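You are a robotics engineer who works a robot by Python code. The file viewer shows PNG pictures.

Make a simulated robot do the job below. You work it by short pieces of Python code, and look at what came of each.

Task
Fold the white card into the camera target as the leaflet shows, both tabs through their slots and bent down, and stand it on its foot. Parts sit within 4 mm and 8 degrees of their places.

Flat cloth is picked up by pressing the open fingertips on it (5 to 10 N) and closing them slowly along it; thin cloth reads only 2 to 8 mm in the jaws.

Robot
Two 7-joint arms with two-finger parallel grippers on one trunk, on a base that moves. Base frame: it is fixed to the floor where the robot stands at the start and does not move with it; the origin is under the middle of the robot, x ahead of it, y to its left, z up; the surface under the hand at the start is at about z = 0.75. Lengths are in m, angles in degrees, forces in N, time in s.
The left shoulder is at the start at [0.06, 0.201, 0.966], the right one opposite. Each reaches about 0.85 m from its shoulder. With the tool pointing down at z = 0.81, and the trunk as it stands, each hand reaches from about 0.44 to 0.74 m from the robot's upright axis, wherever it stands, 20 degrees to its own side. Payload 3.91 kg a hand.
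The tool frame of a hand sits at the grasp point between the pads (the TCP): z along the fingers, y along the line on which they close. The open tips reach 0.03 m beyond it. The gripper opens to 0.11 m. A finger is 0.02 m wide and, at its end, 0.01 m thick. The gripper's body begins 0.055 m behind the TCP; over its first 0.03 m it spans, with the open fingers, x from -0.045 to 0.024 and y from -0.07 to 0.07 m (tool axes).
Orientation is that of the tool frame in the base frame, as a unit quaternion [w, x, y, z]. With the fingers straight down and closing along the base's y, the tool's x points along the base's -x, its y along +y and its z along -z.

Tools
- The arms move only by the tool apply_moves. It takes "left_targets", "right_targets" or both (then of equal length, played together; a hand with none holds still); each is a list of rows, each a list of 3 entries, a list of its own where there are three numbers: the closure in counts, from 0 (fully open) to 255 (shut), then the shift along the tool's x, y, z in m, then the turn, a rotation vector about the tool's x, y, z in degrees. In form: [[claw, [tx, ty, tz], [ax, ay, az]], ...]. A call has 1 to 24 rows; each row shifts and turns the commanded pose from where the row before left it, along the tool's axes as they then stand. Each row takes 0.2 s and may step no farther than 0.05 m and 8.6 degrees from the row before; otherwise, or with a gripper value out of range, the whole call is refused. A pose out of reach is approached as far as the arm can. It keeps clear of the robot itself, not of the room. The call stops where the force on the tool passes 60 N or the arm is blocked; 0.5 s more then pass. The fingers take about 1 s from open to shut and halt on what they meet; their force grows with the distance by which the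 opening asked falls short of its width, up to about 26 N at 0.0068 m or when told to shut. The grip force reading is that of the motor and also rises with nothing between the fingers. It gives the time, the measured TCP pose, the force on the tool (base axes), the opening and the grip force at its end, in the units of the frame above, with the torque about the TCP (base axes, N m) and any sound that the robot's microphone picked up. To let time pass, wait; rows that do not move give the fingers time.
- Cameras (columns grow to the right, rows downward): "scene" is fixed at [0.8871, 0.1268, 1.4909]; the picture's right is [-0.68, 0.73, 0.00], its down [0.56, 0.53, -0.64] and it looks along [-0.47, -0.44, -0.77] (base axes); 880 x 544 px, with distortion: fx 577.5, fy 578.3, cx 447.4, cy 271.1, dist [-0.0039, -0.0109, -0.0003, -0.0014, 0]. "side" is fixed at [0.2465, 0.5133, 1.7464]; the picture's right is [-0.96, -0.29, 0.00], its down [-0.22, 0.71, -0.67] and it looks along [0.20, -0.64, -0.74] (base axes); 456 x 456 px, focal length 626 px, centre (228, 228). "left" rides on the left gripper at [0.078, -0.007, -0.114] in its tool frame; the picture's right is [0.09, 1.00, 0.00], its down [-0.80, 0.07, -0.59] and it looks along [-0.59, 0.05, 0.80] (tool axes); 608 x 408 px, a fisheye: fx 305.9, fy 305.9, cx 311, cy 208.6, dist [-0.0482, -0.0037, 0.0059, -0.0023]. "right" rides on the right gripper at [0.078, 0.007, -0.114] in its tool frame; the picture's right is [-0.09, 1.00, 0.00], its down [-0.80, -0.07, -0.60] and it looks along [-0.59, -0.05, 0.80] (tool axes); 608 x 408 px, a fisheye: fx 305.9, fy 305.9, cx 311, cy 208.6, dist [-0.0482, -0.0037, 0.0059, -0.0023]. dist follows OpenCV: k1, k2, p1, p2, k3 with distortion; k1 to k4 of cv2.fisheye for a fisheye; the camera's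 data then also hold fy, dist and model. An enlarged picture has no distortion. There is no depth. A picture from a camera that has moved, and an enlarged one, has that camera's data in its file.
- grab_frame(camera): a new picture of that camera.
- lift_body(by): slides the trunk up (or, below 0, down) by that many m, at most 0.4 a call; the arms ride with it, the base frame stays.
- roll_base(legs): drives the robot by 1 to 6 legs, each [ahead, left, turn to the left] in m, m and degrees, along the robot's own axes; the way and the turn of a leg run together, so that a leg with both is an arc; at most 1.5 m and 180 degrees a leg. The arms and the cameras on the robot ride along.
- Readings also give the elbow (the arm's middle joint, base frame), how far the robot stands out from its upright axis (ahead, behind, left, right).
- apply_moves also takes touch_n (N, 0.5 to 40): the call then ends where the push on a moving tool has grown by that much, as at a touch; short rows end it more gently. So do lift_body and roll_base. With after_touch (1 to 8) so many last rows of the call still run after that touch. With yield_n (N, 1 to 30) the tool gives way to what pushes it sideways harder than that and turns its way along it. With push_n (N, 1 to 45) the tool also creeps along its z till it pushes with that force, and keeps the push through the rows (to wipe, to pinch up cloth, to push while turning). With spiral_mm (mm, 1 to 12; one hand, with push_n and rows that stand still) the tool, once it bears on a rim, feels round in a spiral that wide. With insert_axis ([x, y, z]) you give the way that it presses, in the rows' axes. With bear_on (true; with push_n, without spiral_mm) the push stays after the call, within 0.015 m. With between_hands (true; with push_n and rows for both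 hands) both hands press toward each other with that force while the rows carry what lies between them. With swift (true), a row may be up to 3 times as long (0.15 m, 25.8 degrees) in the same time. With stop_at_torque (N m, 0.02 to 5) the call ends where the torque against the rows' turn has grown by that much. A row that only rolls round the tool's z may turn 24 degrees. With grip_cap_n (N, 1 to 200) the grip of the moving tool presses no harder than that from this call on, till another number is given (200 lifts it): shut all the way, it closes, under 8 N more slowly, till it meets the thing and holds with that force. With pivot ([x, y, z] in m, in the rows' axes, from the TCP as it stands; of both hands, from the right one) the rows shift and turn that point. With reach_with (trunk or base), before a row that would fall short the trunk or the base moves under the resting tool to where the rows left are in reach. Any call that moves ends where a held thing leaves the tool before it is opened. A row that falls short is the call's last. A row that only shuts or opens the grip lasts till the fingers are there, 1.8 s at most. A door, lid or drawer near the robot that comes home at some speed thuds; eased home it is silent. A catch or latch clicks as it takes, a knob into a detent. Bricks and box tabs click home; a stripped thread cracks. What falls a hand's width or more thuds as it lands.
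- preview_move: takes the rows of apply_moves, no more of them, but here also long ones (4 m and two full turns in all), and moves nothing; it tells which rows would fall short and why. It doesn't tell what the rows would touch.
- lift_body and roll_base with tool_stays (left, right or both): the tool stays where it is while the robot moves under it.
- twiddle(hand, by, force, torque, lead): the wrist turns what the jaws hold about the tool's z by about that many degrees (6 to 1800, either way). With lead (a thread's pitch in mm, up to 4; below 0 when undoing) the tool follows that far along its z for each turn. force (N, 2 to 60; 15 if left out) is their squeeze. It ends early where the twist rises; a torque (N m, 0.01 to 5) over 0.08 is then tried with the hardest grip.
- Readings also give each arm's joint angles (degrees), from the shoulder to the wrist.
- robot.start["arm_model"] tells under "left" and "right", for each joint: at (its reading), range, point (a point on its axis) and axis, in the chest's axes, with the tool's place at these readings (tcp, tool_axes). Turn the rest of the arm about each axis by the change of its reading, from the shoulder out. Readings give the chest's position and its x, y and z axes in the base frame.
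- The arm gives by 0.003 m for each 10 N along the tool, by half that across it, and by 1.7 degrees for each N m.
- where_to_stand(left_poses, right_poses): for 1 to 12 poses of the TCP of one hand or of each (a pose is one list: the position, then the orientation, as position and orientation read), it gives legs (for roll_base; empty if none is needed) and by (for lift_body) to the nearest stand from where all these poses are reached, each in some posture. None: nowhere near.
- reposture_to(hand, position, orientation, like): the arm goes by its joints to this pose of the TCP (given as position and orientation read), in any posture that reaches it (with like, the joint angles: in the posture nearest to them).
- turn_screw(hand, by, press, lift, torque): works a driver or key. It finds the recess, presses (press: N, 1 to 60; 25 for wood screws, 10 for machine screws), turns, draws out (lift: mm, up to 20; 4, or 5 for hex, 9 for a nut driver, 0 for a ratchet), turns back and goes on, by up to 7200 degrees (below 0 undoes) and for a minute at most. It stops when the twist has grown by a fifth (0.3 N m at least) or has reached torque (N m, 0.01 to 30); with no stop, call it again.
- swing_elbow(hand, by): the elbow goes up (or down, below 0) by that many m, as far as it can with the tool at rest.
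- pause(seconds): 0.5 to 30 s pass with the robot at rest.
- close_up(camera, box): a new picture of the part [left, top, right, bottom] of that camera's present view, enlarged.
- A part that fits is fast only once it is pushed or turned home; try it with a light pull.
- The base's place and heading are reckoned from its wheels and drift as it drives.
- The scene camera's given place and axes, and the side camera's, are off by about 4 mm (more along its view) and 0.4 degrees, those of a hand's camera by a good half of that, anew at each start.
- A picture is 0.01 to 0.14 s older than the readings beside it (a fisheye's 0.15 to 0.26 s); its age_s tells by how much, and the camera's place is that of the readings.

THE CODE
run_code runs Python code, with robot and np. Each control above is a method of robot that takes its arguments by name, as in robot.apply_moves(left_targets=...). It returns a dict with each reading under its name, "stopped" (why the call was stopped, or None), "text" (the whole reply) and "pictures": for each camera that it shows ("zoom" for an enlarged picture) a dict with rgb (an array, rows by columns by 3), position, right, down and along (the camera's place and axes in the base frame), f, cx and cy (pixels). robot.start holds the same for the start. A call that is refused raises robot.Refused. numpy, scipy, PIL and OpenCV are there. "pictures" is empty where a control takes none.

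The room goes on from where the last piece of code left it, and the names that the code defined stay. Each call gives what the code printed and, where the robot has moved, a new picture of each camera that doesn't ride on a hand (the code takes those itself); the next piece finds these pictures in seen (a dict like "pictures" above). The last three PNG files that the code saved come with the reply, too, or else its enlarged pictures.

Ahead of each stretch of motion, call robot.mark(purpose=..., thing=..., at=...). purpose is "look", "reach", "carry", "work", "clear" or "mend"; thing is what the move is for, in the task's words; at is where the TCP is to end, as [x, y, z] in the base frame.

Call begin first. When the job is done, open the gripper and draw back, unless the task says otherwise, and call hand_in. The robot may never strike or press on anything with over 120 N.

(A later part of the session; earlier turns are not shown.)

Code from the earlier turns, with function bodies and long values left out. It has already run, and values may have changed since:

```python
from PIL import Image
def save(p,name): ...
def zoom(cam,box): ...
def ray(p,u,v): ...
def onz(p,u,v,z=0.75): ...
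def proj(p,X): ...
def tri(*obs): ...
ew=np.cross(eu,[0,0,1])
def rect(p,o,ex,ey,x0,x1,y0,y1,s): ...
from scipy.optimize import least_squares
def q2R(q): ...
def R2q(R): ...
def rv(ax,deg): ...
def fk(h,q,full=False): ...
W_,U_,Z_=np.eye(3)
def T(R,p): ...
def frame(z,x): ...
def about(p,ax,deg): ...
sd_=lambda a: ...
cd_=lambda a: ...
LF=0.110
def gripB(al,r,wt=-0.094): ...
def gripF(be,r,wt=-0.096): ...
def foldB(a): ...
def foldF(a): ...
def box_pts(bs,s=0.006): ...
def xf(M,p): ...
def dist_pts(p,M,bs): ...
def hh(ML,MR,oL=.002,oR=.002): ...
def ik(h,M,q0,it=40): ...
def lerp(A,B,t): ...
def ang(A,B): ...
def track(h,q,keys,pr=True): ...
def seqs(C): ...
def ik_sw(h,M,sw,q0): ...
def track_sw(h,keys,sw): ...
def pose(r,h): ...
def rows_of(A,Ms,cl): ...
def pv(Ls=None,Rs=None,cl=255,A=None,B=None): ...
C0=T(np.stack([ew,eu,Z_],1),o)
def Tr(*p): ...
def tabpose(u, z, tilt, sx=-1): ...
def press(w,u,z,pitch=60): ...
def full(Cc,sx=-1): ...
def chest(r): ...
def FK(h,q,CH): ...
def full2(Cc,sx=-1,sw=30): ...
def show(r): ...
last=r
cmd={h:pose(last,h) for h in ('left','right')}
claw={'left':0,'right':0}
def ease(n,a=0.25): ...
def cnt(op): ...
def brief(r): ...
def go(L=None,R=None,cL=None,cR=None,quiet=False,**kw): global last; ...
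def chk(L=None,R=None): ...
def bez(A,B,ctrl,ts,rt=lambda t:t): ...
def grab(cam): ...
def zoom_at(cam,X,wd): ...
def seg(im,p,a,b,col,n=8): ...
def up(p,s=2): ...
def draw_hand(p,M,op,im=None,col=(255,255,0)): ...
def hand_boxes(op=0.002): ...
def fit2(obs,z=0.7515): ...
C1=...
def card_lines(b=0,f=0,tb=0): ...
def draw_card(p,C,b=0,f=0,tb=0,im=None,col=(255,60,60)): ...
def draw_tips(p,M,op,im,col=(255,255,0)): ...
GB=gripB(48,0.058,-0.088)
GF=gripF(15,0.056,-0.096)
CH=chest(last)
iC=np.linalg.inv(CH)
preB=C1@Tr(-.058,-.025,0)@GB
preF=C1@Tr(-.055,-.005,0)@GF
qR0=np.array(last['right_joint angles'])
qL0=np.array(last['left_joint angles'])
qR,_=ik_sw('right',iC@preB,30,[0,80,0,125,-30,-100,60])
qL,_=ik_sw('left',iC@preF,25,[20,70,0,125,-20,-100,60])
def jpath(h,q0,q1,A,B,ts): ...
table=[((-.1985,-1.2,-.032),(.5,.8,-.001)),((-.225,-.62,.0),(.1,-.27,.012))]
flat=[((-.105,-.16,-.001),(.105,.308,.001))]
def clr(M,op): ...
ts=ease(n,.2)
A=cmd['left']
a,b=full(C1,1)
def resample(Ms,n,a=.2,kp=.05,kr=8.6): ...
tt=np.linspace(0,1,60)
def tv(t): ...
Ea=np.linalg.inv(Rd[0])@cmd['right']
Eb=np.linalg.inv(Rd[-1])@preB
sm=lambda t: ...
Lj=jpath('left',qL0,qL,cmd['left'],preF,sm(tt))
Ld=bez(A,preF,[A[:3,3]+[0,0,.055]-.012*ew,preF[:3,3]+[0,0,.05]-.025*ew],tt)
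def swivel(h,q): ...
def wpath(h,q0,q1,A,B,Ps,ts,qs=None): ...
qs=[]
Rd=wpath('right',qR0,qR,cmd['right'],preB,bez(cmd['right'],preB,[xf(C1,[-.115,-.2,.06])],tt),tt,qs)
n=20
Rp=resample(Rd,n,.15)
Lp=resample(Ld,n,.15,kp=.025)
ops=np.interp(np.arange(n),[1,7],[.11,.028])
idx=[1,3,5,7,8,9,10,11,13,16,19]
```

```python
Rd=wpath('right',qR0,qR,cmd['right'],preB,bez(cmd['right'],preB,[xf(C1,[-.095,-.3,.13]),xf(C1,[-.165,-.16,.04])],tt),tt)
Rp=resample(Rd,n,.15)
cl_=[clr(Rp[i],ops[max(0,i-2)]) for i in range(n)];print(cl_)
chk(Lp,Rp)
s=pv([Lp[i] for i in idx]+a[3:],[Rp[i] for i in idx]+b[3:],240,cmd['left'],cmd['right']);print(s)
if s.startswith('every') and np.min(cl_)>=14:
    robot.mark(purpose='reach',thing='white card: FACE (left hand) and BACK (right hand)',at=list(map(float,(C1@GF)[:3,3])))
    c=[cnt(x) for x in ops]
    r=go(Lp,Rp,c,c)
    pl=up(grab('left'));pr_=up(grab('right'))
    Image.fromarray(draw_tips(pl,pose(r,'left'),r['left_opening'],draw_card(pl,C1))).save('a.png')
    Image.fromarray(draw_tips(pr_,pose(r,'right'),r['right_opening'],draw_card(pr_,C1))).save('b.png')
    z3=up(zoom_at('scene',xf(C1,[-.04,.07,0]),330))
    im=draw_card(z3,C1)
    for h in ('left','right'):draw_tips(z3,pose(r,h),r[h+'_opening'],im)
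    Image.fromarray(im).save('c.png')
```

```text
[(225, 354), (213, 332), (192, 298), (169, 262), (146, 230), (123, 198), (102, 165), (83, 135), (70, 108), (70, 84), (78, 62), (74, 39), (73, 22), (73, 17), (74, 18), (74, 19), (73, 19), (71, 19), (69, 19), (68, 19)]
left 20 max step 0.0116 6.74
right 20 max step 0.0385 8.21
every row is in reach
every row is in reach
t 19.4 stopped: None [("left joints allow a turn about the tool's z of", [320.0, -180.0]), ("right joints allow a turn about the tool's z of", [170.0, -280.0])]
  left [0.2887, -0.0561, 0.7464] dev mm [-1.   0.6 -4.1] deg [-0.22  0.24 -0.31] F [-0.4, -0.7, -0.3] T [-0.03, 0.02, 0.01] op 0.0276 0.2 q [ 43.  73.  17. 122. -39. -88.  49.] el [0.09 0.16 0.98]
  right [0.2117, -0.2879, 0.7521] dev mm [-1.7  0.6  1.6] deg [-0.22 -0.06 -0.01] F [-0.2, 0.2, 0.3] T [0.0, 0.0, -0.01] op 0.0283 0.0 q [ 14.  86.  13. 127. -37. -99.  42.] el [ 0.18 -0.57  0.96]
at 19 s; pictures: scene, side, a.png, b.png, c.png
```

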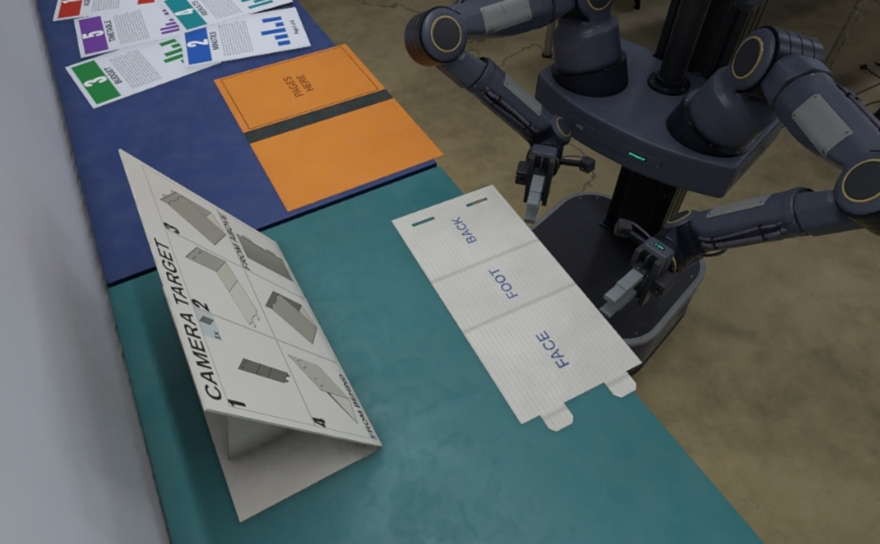

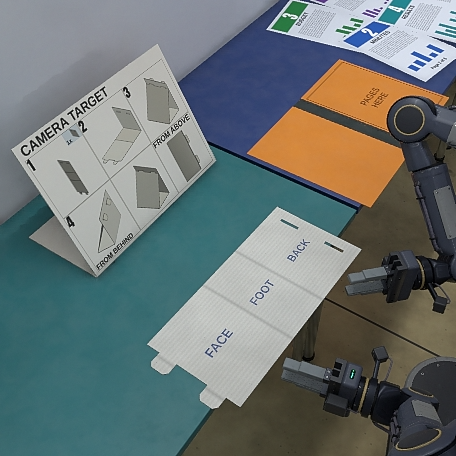

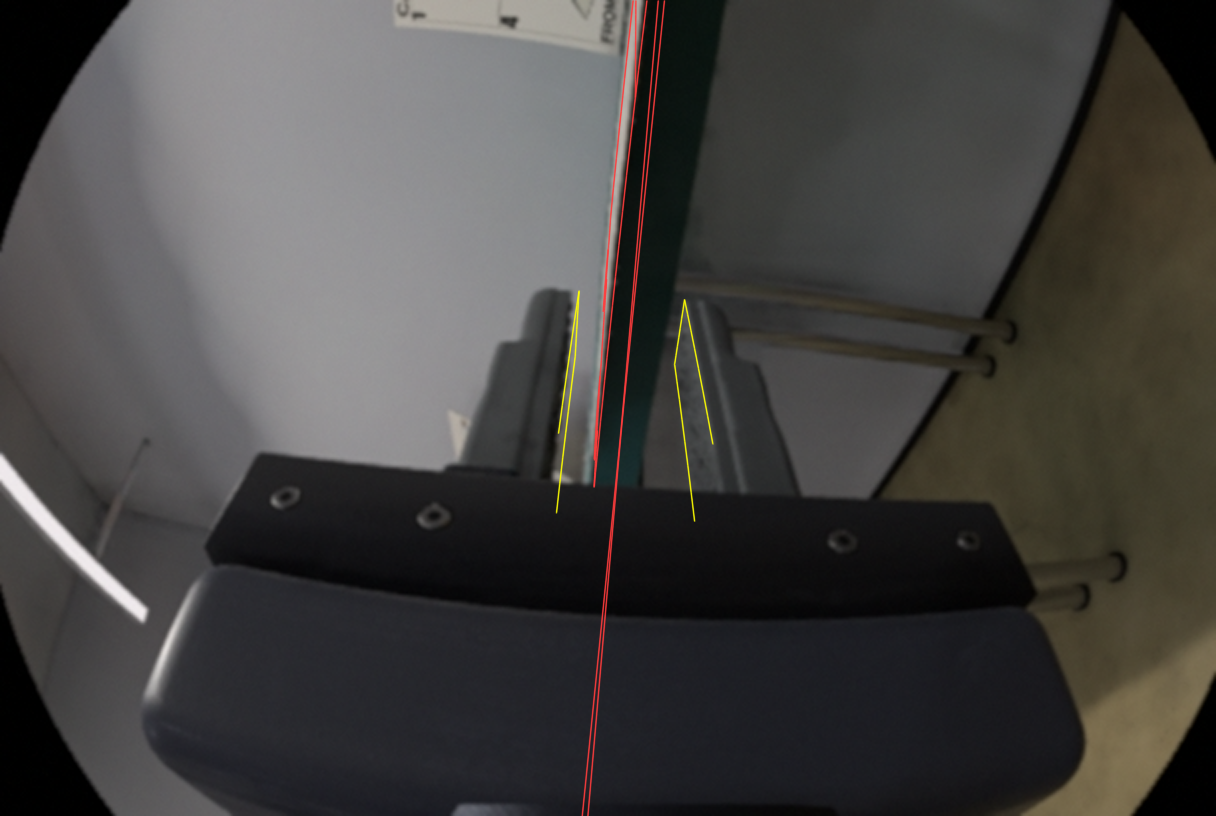

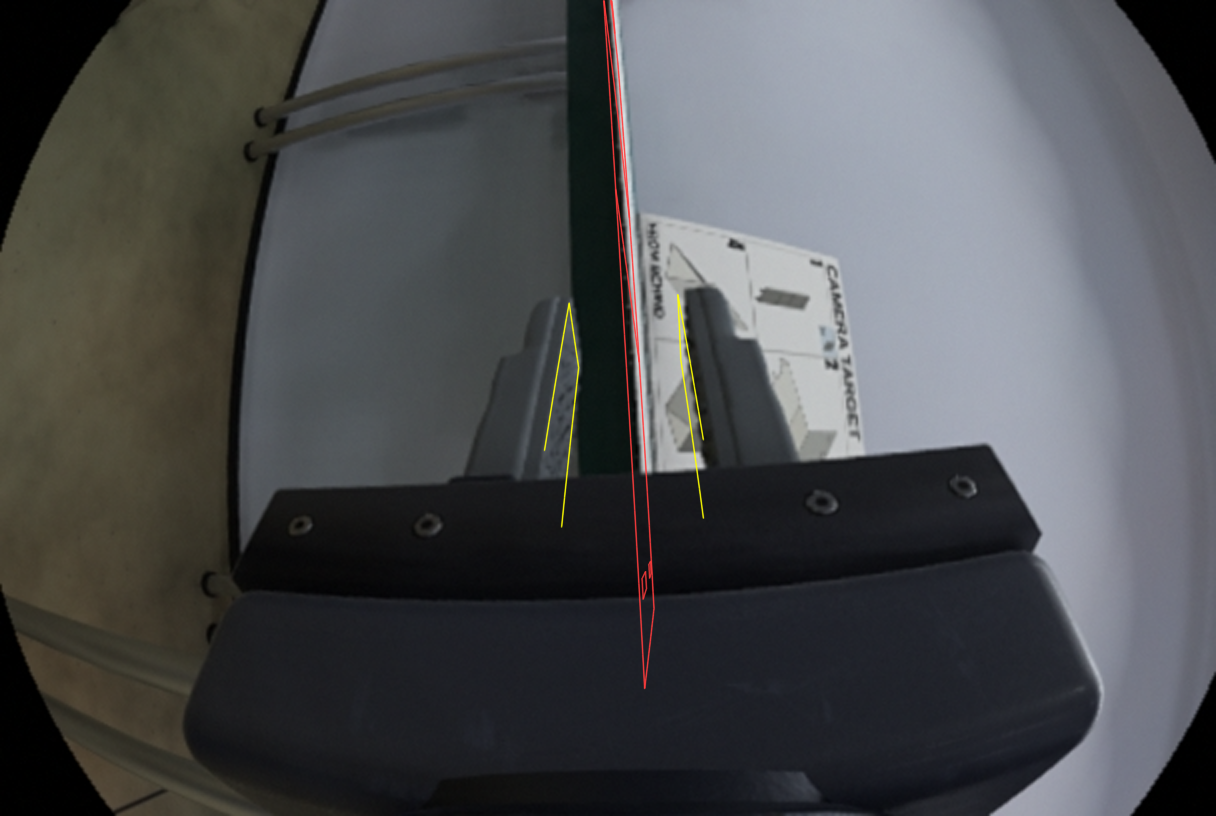

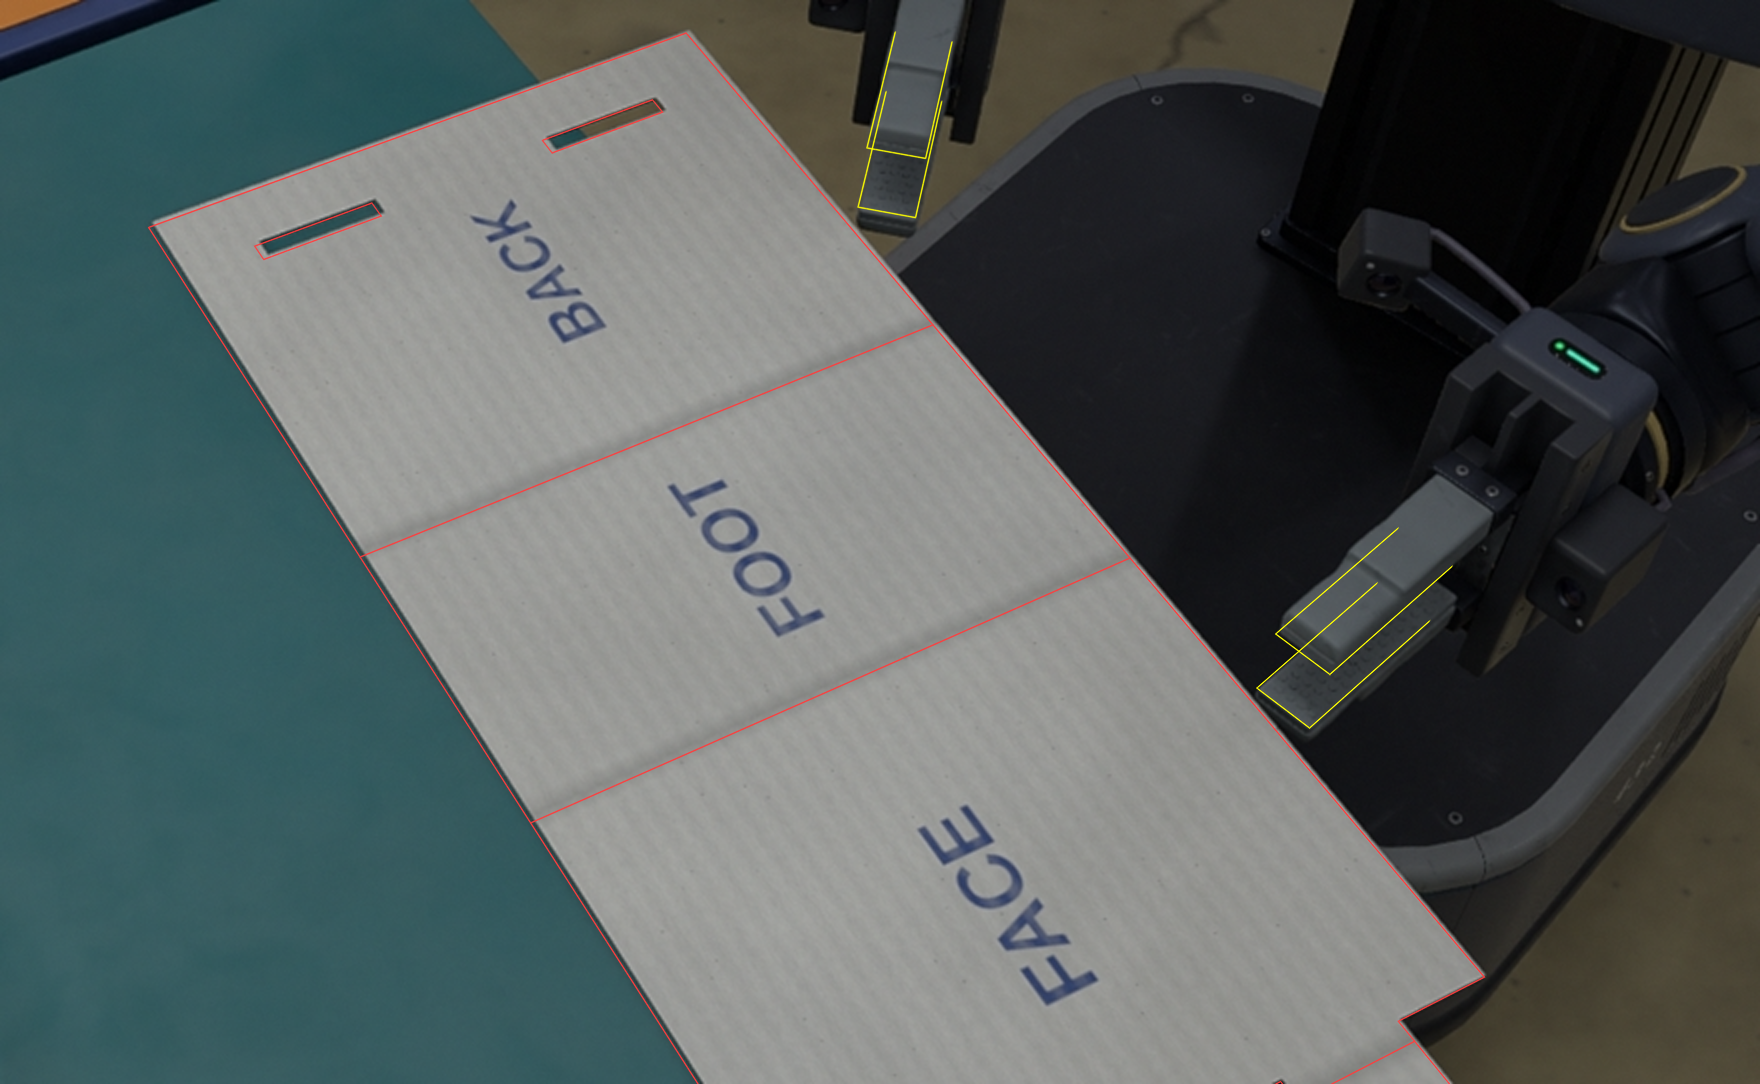

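```python
for h in cmd: cmd[h]=pose(last,h)
C=C1.copy();C[2,3]=0.7511
ts=ease(7,.3)
Lp=[lerp(cmd['left'],C@GF,t) for t in ts];Rp=[lerp(cmd['right'],C@GB,t) for t in ts]
robot.mark(purpose='reach',thing='white card: FACE (left hand) and BACK (right hand)',at=list(map(float,(C@GF)[:3,3])))
c=[cnt(x) for x in (.028,.028,.028,.024,.02,.016,.016)]
r=go(Lp,Rp,c,c)
def views(b=0,f=0,tb=0,at=(-.04,.07,0),wd=330,ov=True):
    global pl,pr_,z3
    pl=up(grab('left'),1.5);pr_=up(grab('right'),1.5)
    ims=[draw_card(p,C,b,f,tb) if ov else p['rgb'] for p in (pl,pr_)]
    Image.fromarray(np.hstack(ims)).save('a.png')
    z3=up(zoom_at('scene',xf(C,at),wd),1.5)
    im=draw_card(z3,C,b,f,tb) if ov else z3['rgb']
    Image.fromarray(im).save('c.png')
views()
```

```text
t 21.1 stopped: None [("left joints allow a turn about the tool's z of", [320.0, -180.0]), ("right joints allow a turn about the tool's z of", [180.0, -300.0])]
  left [0.3428, -0.0707, 0.7525] dev mm [-0.5 -0.4  1.4] deg [ 0.17 -0.06  0.32] F [0.3, 0.1, 0.1] T [-0.01, -0.03, 0.0] op 0.016 0.1 q [ 38.  73.  22. 114. -33. -82.  49.] el [0.11 0.15 0.99]
  right [0.276, -0.2836, 0.7514] dev mm [-0.5  0.6  0.3] deg [-0.07  0.04 -0.19] F [-0.1, -0.3, 0.7] T [0.0, 0.01, 0.01] op 0.0161 0.0 q [ 14.  82.  16. 118. -33. -87.  48.] el [ 0.18 -0.57  0.98]
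at 21 s; pictures: scene, side, a.png, c.png
```

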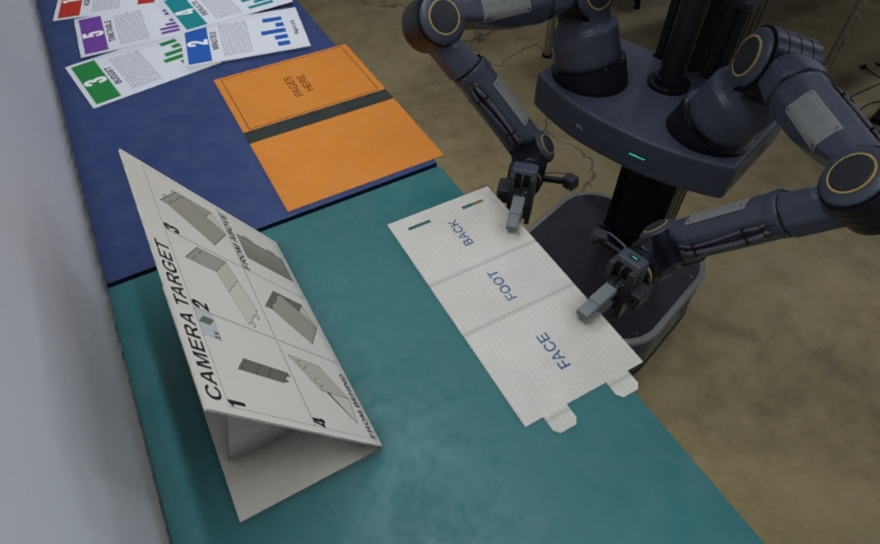

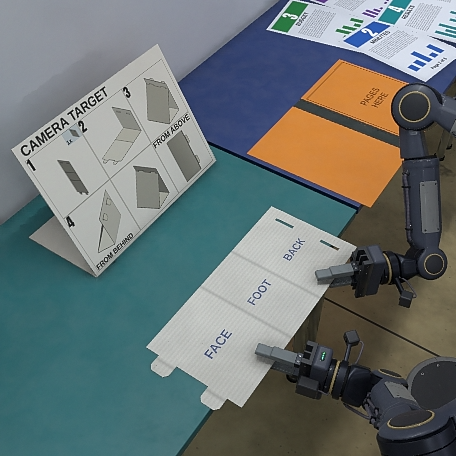

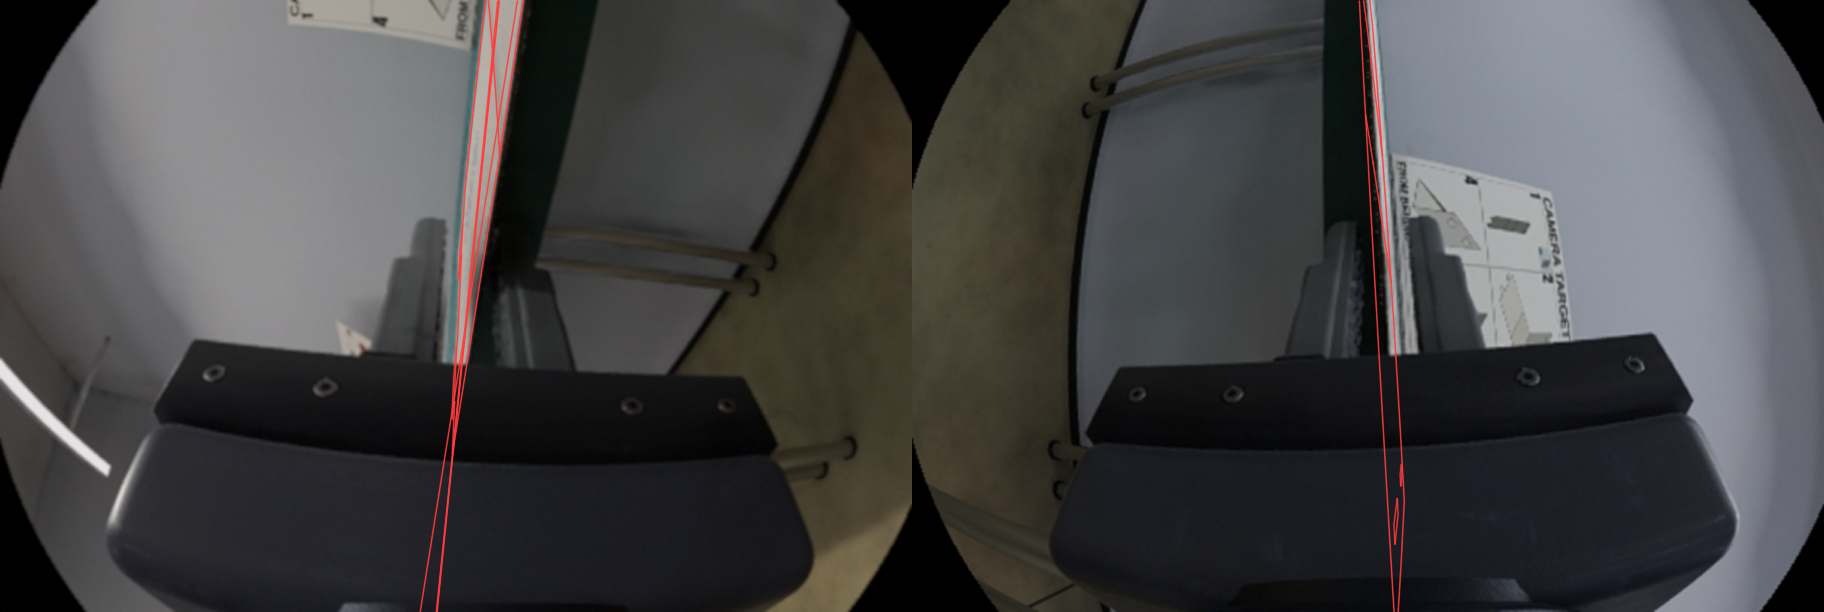

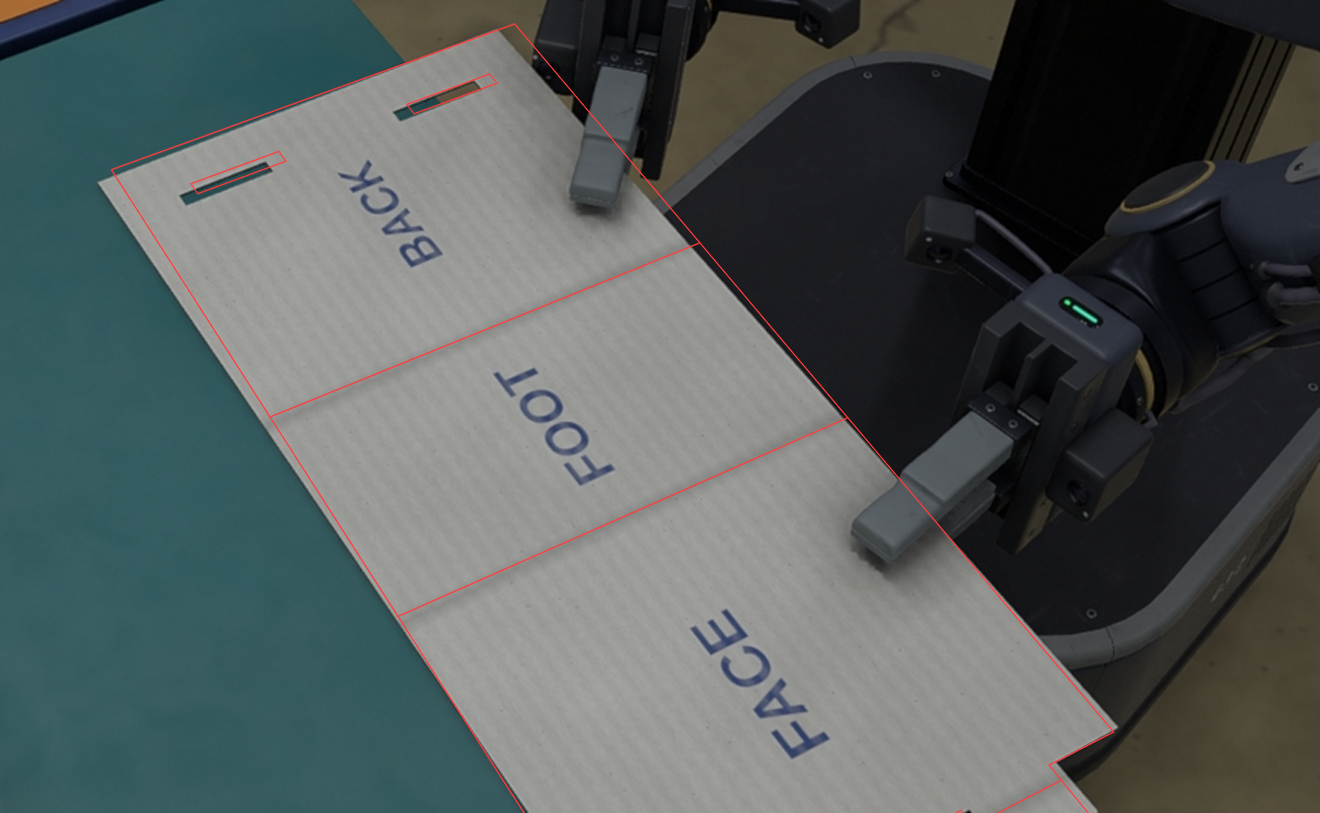

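```python
z1=zoom_at('scene',xf(C1,[0,-.11,0]),160);z2=zoom_at('scene',xf(C1,[0,.275,0]),160)
save(z1,'a.png');save(z2,'b.png')
faceB=[((-.105,.11,-.00075),(.105,.277,.00075)),((-.075,.277,-.00075),(-.035,.308,.00075)),((.035,.277,-.00075),(.075,.308,.00075))]
backB=[((-.105,-.16,-.00075),(.105,0,.00075))];footB=[((-.105,0,-.00075),(.105,.11,.00075))]
hp=box_pts(hand_boxes(.0015),.003);bp=box_pts(hand_boxes(.0015)[:6],.003)
for al,rB,wt in [(48,.058,-.088),(42,.066,-.096),(40,.066,-.094),(38,.066,-.092),(35,.068,-.09),(40,.07,-.094)]:
    G=gripB(al,rB,wt)
    print(al,rB,wt,'body-BACK',round(1000*dist_pts(xf(G,bp),np.eye(4),backB)),'hand-FACE',[round(1000*dist_pts(xf(foldB(b)@G,hp),foldF(f),faceB)) for b,f in [(66,146),(70,142),(80,136),(91,130)]],
      'hh',[round(1000*hh(foldF(f)@GF,foldB(b)@G)) for b,f in [(125,0),(115,0),(70,90),(70,141),(80,135),(91,130)]],'tip',round(xf(G,[-.01,0,.03])[0],4))
print('left body-FACE',dist_pts(xf(GF,bp),np.eye(4),faceB),'left-FOOT',[dist_pts(xf(foldF(f)@GF,hp),np.eye(4),footB) for f in (141,146,150)])
```

```text
48 0.058 -0.088 body-BACK 1 hand-FACE [-1, 2, 5, -1] hh [10, 26, 49, 46, 37, 24] tip -0.0605
42 0.066 -0.096 body-BACK 5 hand-FACE [0, 4, 8, 10] hh [7, 22, 49, 48, 34, 19] tip -0.067
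40 0.066 -0.094 body-BACK 5 hand-FACE [-1, 4, 8, 10] hh [7, 21, 47, 47, 33, 18] tip -0.0646
38 0.066 -0.092 body-BACK 6 hand-FACE [-1, 4, 8, 10] hh [6, 20, 45, 45, 32, 17] tip -0.0622
35 0.068 -0.09 body-BACK 8 hand-FACE [-1, 3, 7, 9] hh [5, 22, 44, 45, 32, 17] tip -0.0597
40 0.07 -0.094 body-BACK 5 hand-FACE [-1, 2, 6, 8] hh [7, 22, 51, 50, 36, 20] tip -0.0646
left body-FACE 0.04107085988740798 left-FOOT [np.float64(0.012045876360160277), np.float64(0.008310362070660618), np.float64(0.005279652701465272)]
at 21 s; pictures: a.png, b.png
```

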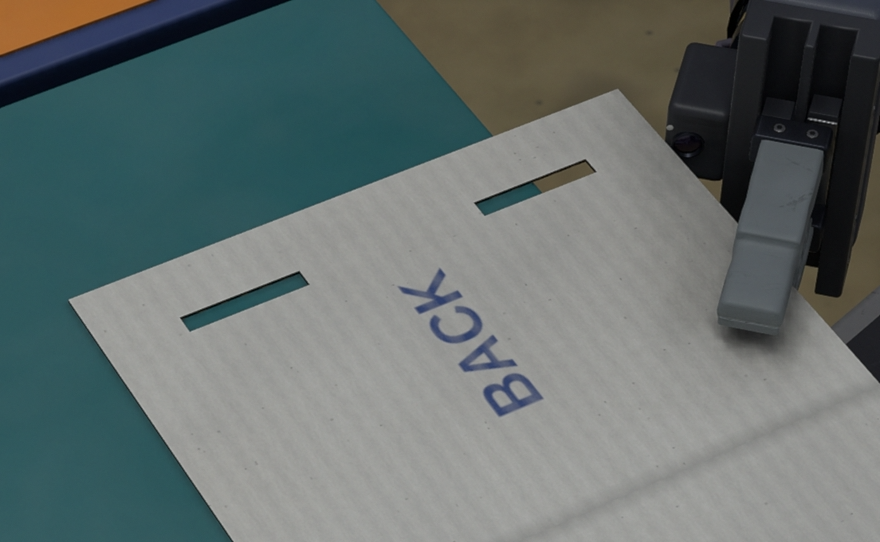

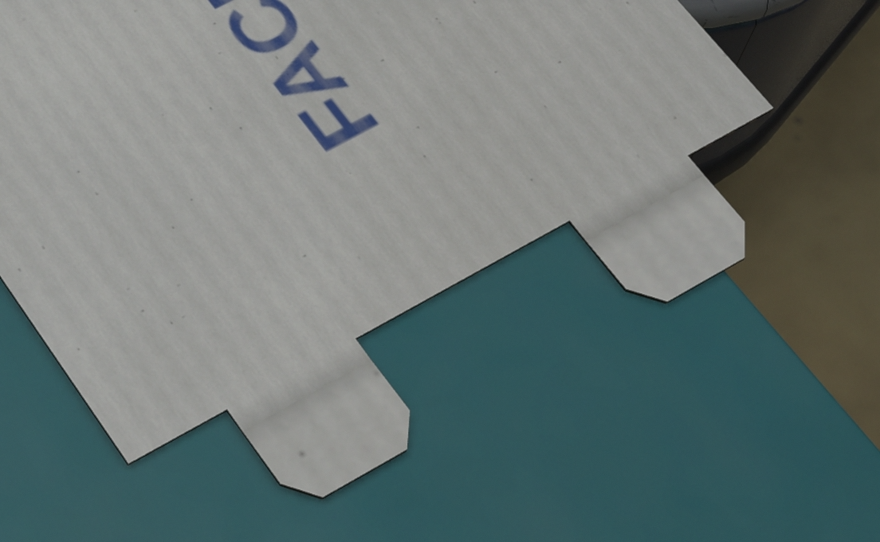

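```python
C1=fit2([(z1,69,300,(105,-160)),(z1,618,89,(-105,-160)),(z2,128,463,(105,277)),(z2,773,107,(-105,277)),(z2,356,338,(35,277)),(z2,570,221,(-35,277))],z=0.7513)
print(xf(np.linalg.inv(C0)@C1,[[-.105,-.04,0],[-.105,.06,0],[-.105,.11,0],[-.105,.185,0]])[:,0]+.1985)
C=C1.copy();C[2,3]=0.7511
GB=gripB(41,0.064,-0.095);GF=gripF(16,0.053,-0.098)
print('tips to table edge',xf(np.linalg.inv(C0)@C@GB,[-.01,0,.03])[0]+.1985,xf(np.linalg.inv(C0)@C@GF,[.01,0,.03])[0]+.1985)
print([round(1000*hh(foldF(f)@GF,foldB(b)@GB)) for b,f in [(125,0),(120,0),(115,0),(70,90),(70,141),(80,135),(91,130)]],[round(1000*dist_pts(xf(foldB(b)@GB,hp),foldF(f),faceB)) for b,f in [(66,146),(70,142),(80,136),(91,130)]])
for h,G in (('left',GF),('right',GB)): print(h,np.round(1000*xf(np.linalg.inv(C),last[h+'_position']),1),G[:3,3])
def fold_pv(seq): return pv([C@foldF(f)@GF for b,f in seq],[C@foldB(b)@GB for b,f in seq],255,cmd['left'],cmd['right'])
for mx in (105,110,115,120,125):
    print(mx,fold_pv([(0,0),(30,0),(60,0),(90,0),(mx,0),(90,20),(68,45),(68,90),(68,120),(68,143),(80,136),(92,130)]))
```

```text
fit [  0.3838  -0.2578 -17.8211] res mm [ 0.4 -0.  -0.6 -0.3  0.4  0.1 -0.3  0.4  0.4 -0.1 -0.3 -0.1]
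[-0.0476 -0.0468 -0.0463 -0.0456]
tips to table edge -0.008535756398959149 -0.007262219386486191
[3, 10, 16, 49, 50, 37, 22] [0, 5, 9, 10]
left [-96.3 165.6   1.4] [-0.098  0.163  0.   ]
right [-94.7 -57.5   0.3] [-0.095 -0.064  0.   ]
105 every row is in reach
110 every row is in reach
115 every row is in reach
120 every row is in reach
125 every row is in reach
at 21 s; pictures: scene, side
```

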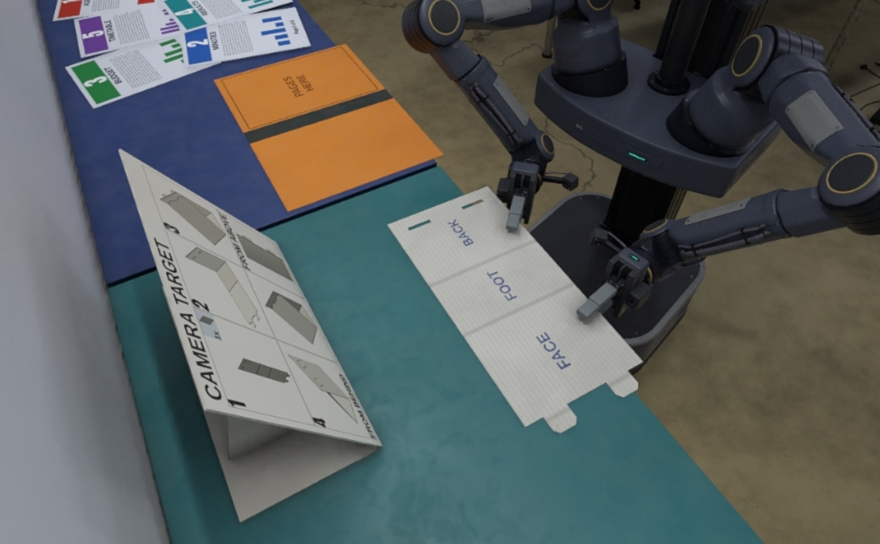

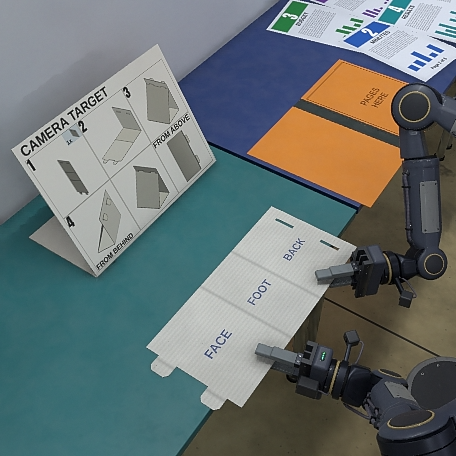

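```python
for h in cmd: cmd[h]=lerp(cmd[h],pose(last,h),0.7)
ts=ease(3,.4)
robot.mark(purpose='reach',thing='white card: FACE (left hand) and BACK (right hand)',at=list(map(float,(C@GB)[:3,3])))
r=go([lerp(cmd['left'],C@GF,t) for t in ts]+[C@GF],[lerp(cmd['right'],C@GB,t) for t in ts]+[C@GB],[claw['left']]*3+[255],[claw['right']]*3+[255])
views()
```

```text
t 22.6 stopped: None [("left joints allow a turn about the tool's z of", [320.0, -180.0]), ("right joints allow a turn about the tool's z of", [170.0, -290.0])]
  left [0.3415, -0.0731, 0.7515] dev mm [ 1.1 -0.5  0.4] deg [0.   0.23 0.22] F [-0.6, 0.3, 0.2] T [-0.01, -0.06, -0.01] op 0.0011 26.0 q [ 38.  74.  22. 114. -30. -85.  47.] el [0.11 0.14 0.98]
  right [0.2733, -0.2895, 0.7515] dev mm [-0.4  0.2  0.4] deg [ 0.18 -0.02 -0.04] F [-0.5, -0.6, 0.5] T [0.02, -0.02, 0.02] op 0.0013 25.9 q [ 15.  83.  18. 119. -30. -92.  45.] el [ 0.18 -0.57  0.97]
at 23 s; pictures: scene, side, a.png, c.png
```

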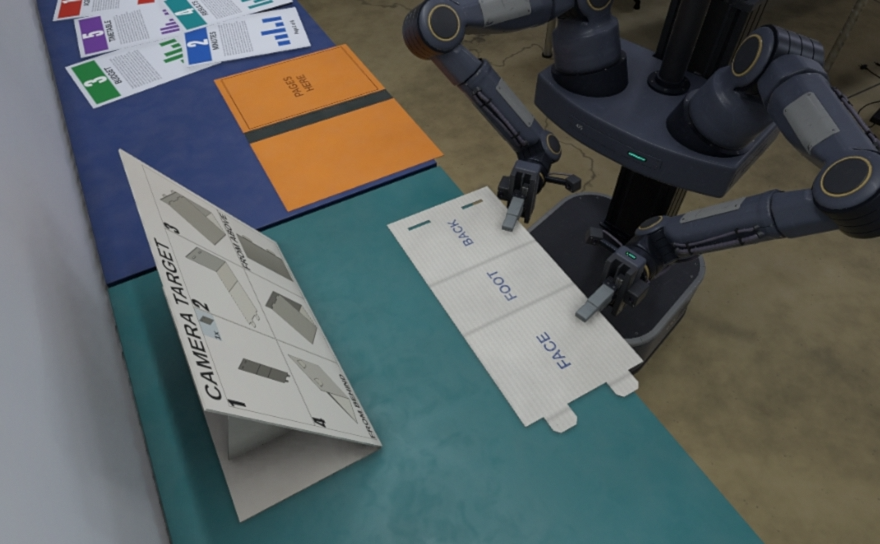

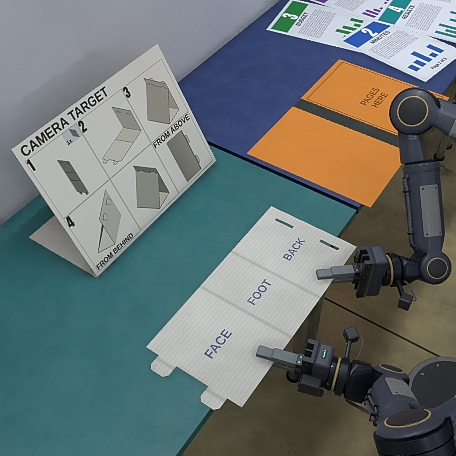

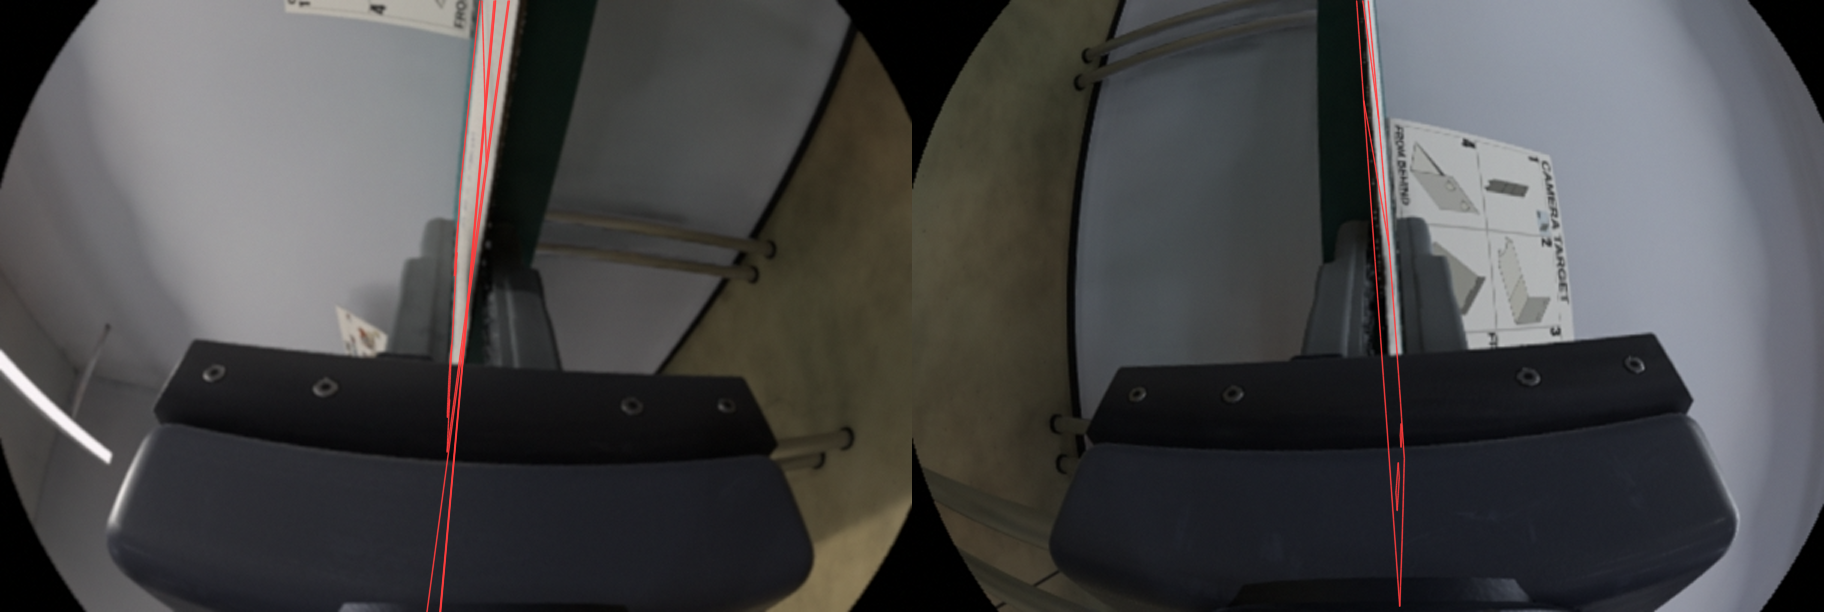

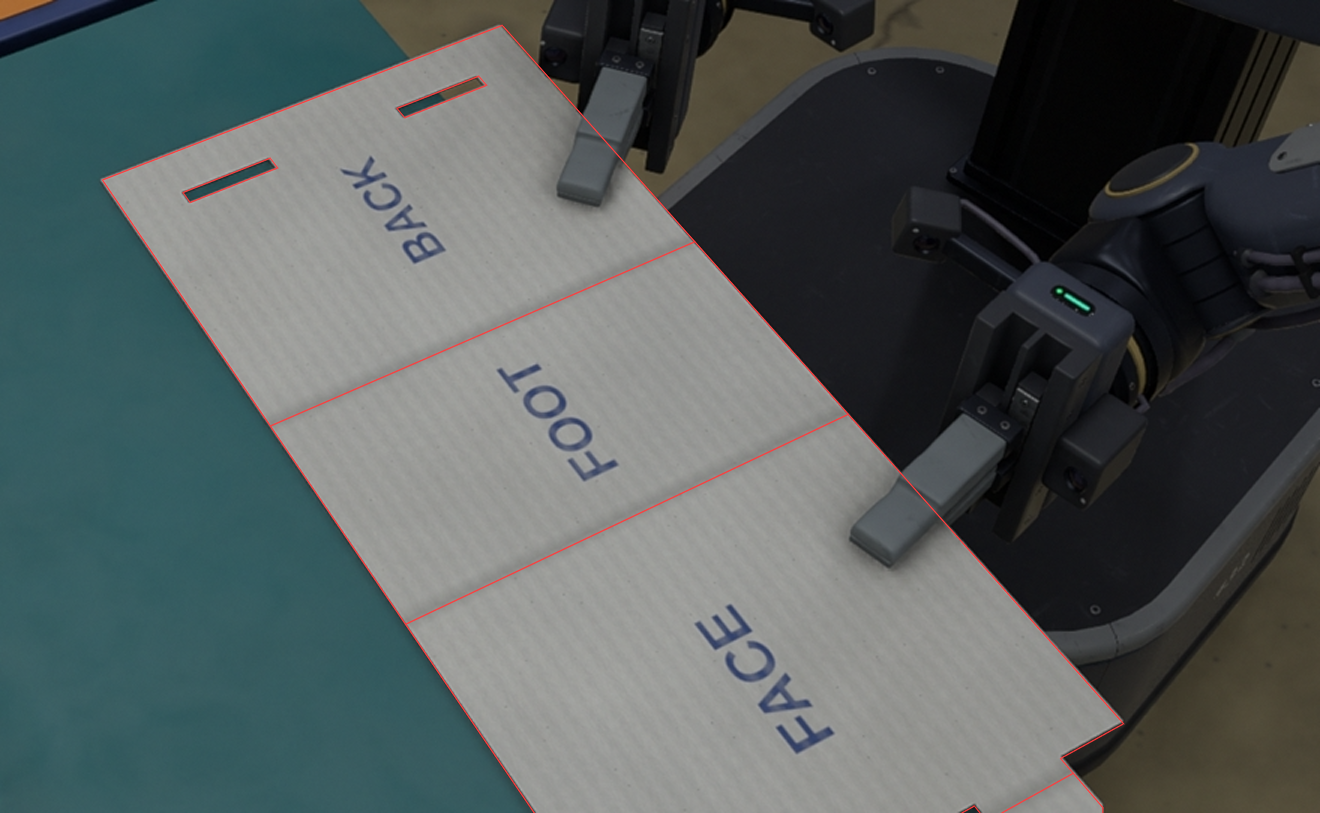

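```python
C[2,3]=0.7514
GBm=np.linalg.inv(C)@pose(last,'right');GFm=np.linalg.inv(C)@pose(last,'left')
GB=lerp(np.linalg.inv(C)@cmd['right'],GBm,.6);GF=lerp(np.linalg.inv(C)@cmd['left'],GFm,.6)
cmd['left']=C@GF;cmd['right']=C@GB
def state(r):
    iC_=np.linalg.inv(C)
    for h,G,u0,sg in (('right',GBm,0,-1),('left',GFm,LF,1)):
        M=iC_@pose(r,h);D=M@np.linalg.inv(G)
        F=iC_[:3,:3]@r[h+'_ft_force'];Tq=iC_[:3,:3]@r[h+'_ft_torque'];Tc=Tq+np.cross(M[:3,3]-[-.09,u0,0],F)
        print('  ',h,'fold %.1f'%(sg*np.degrees(np.arctan2(D[2,1],D[1,1]))),'crease near/far',np.round(1000*(xf(D,[[-.105,u0,0],[.105,u0,0]])-[[-.105,u0,0],[.105,u0,0]]),1).tolist(),'F',np.round(F,1),'T crease',np.round(Tc,3))
robot.mark(purpose='work',thing='white card: fold BACK up',at=list(map(float,(C@foldB(90)@GB)[:3,3])))
r=go(R=[C@foldB(45*t)@GB for t in ease(9)]);state(r)
if not r['stopped'] and np.linalg.norm(r['right_ft_force'])<10:
    r=go(R=[C@foldB(45+45*t)@GB for t in ease(9)]);state(r);views(90,at=(-.03,.07,.04),wd=380)
else: views(45)
```

```text
t 24.8 stopped: None [("right joints allow a turn about the tool's z of", [240.0, -280.0])]
  left [0.3412, -0.073, 0.7506] dev mm [ 0.2 -0.1 -0.7] deg [ 0.06  0.15 -0.32] F [1.8, 2.0, 0.2] T [0.0, -0.01, -0.09] op 0.0008 25.8 q [ 38.  74.  22. 114. -30. -84.  48.] el [0.11 0.14 0.98]
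  right [0.2798, -0.2709, 0.7958] dev mm [ 0.6  0.9 -0.8] deg [0.12 0.16 0.05] F [-0.9, -2.2, 0.6] T [0.05, 0.0, 0.09] op 0.001 25.6 q [ -6.  60.  23. 124.  24. -68.  10.] el [ 0.14 -0.5   1.14]
   right fold 45.0 crease near/far [[0.3, 0.9, -0.9], [0.3, 1.1, -1.6]] F [-0.2 -2.4  0.6] T crease [0.126 0.01  0.094]
   left fold 0.0 crease near/far [[-0.7, 0.1, -0.9], [-0.7, -1.4, -1.2]] F [1.1 2.5 0.2] T crease [ 0.016 -0.009 -0.166]
t 27.1 stopped: None [("right joints allow a turn about the tool's z of", [250.0, -120.0])]
  left [0.3417, -0.0713, 0.7511] dev mm [ 0.7  1.6 -0.2] deg [0.06 0.03 0.03] F [1.0, 2.6, 0.4] T [0.1, 0.03, 0.08] op 0.0008 26.4 q [ 38.  74.  22. 114. -30. -85.  48.] el [0.11 0.14 0.98]
  right [0.294, -0.2283, 0.8139] dev mm [ 1.   0.4 -1.5] deg [-0.33  0.32  0.14] F [-1.4, -2.1, -1.0] T [-0.1, 0.05, 0.01] op 0.001 25.5 q [-29.  61.  18. 101.  80. -68. -49.] el [ 0.11 -0.4   1.17]
   right fold 90.5 crease near/far [[0.7, -0.1, -1.4], [0.7, 0.5, -2.3]] F [-0.7 -2.4 -1. ] T crease [ 0.041 -0.031  0.021]
   left fold 0.1 crease near/far [[-0.4, 1.8, -0.5], [-0.4, 1.6, -0.3]] F [0.2 2.8 0.4] T crease [0.109 0.062 0.052]
at 27 s; pictures: scene, side, a.png, c.png
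```

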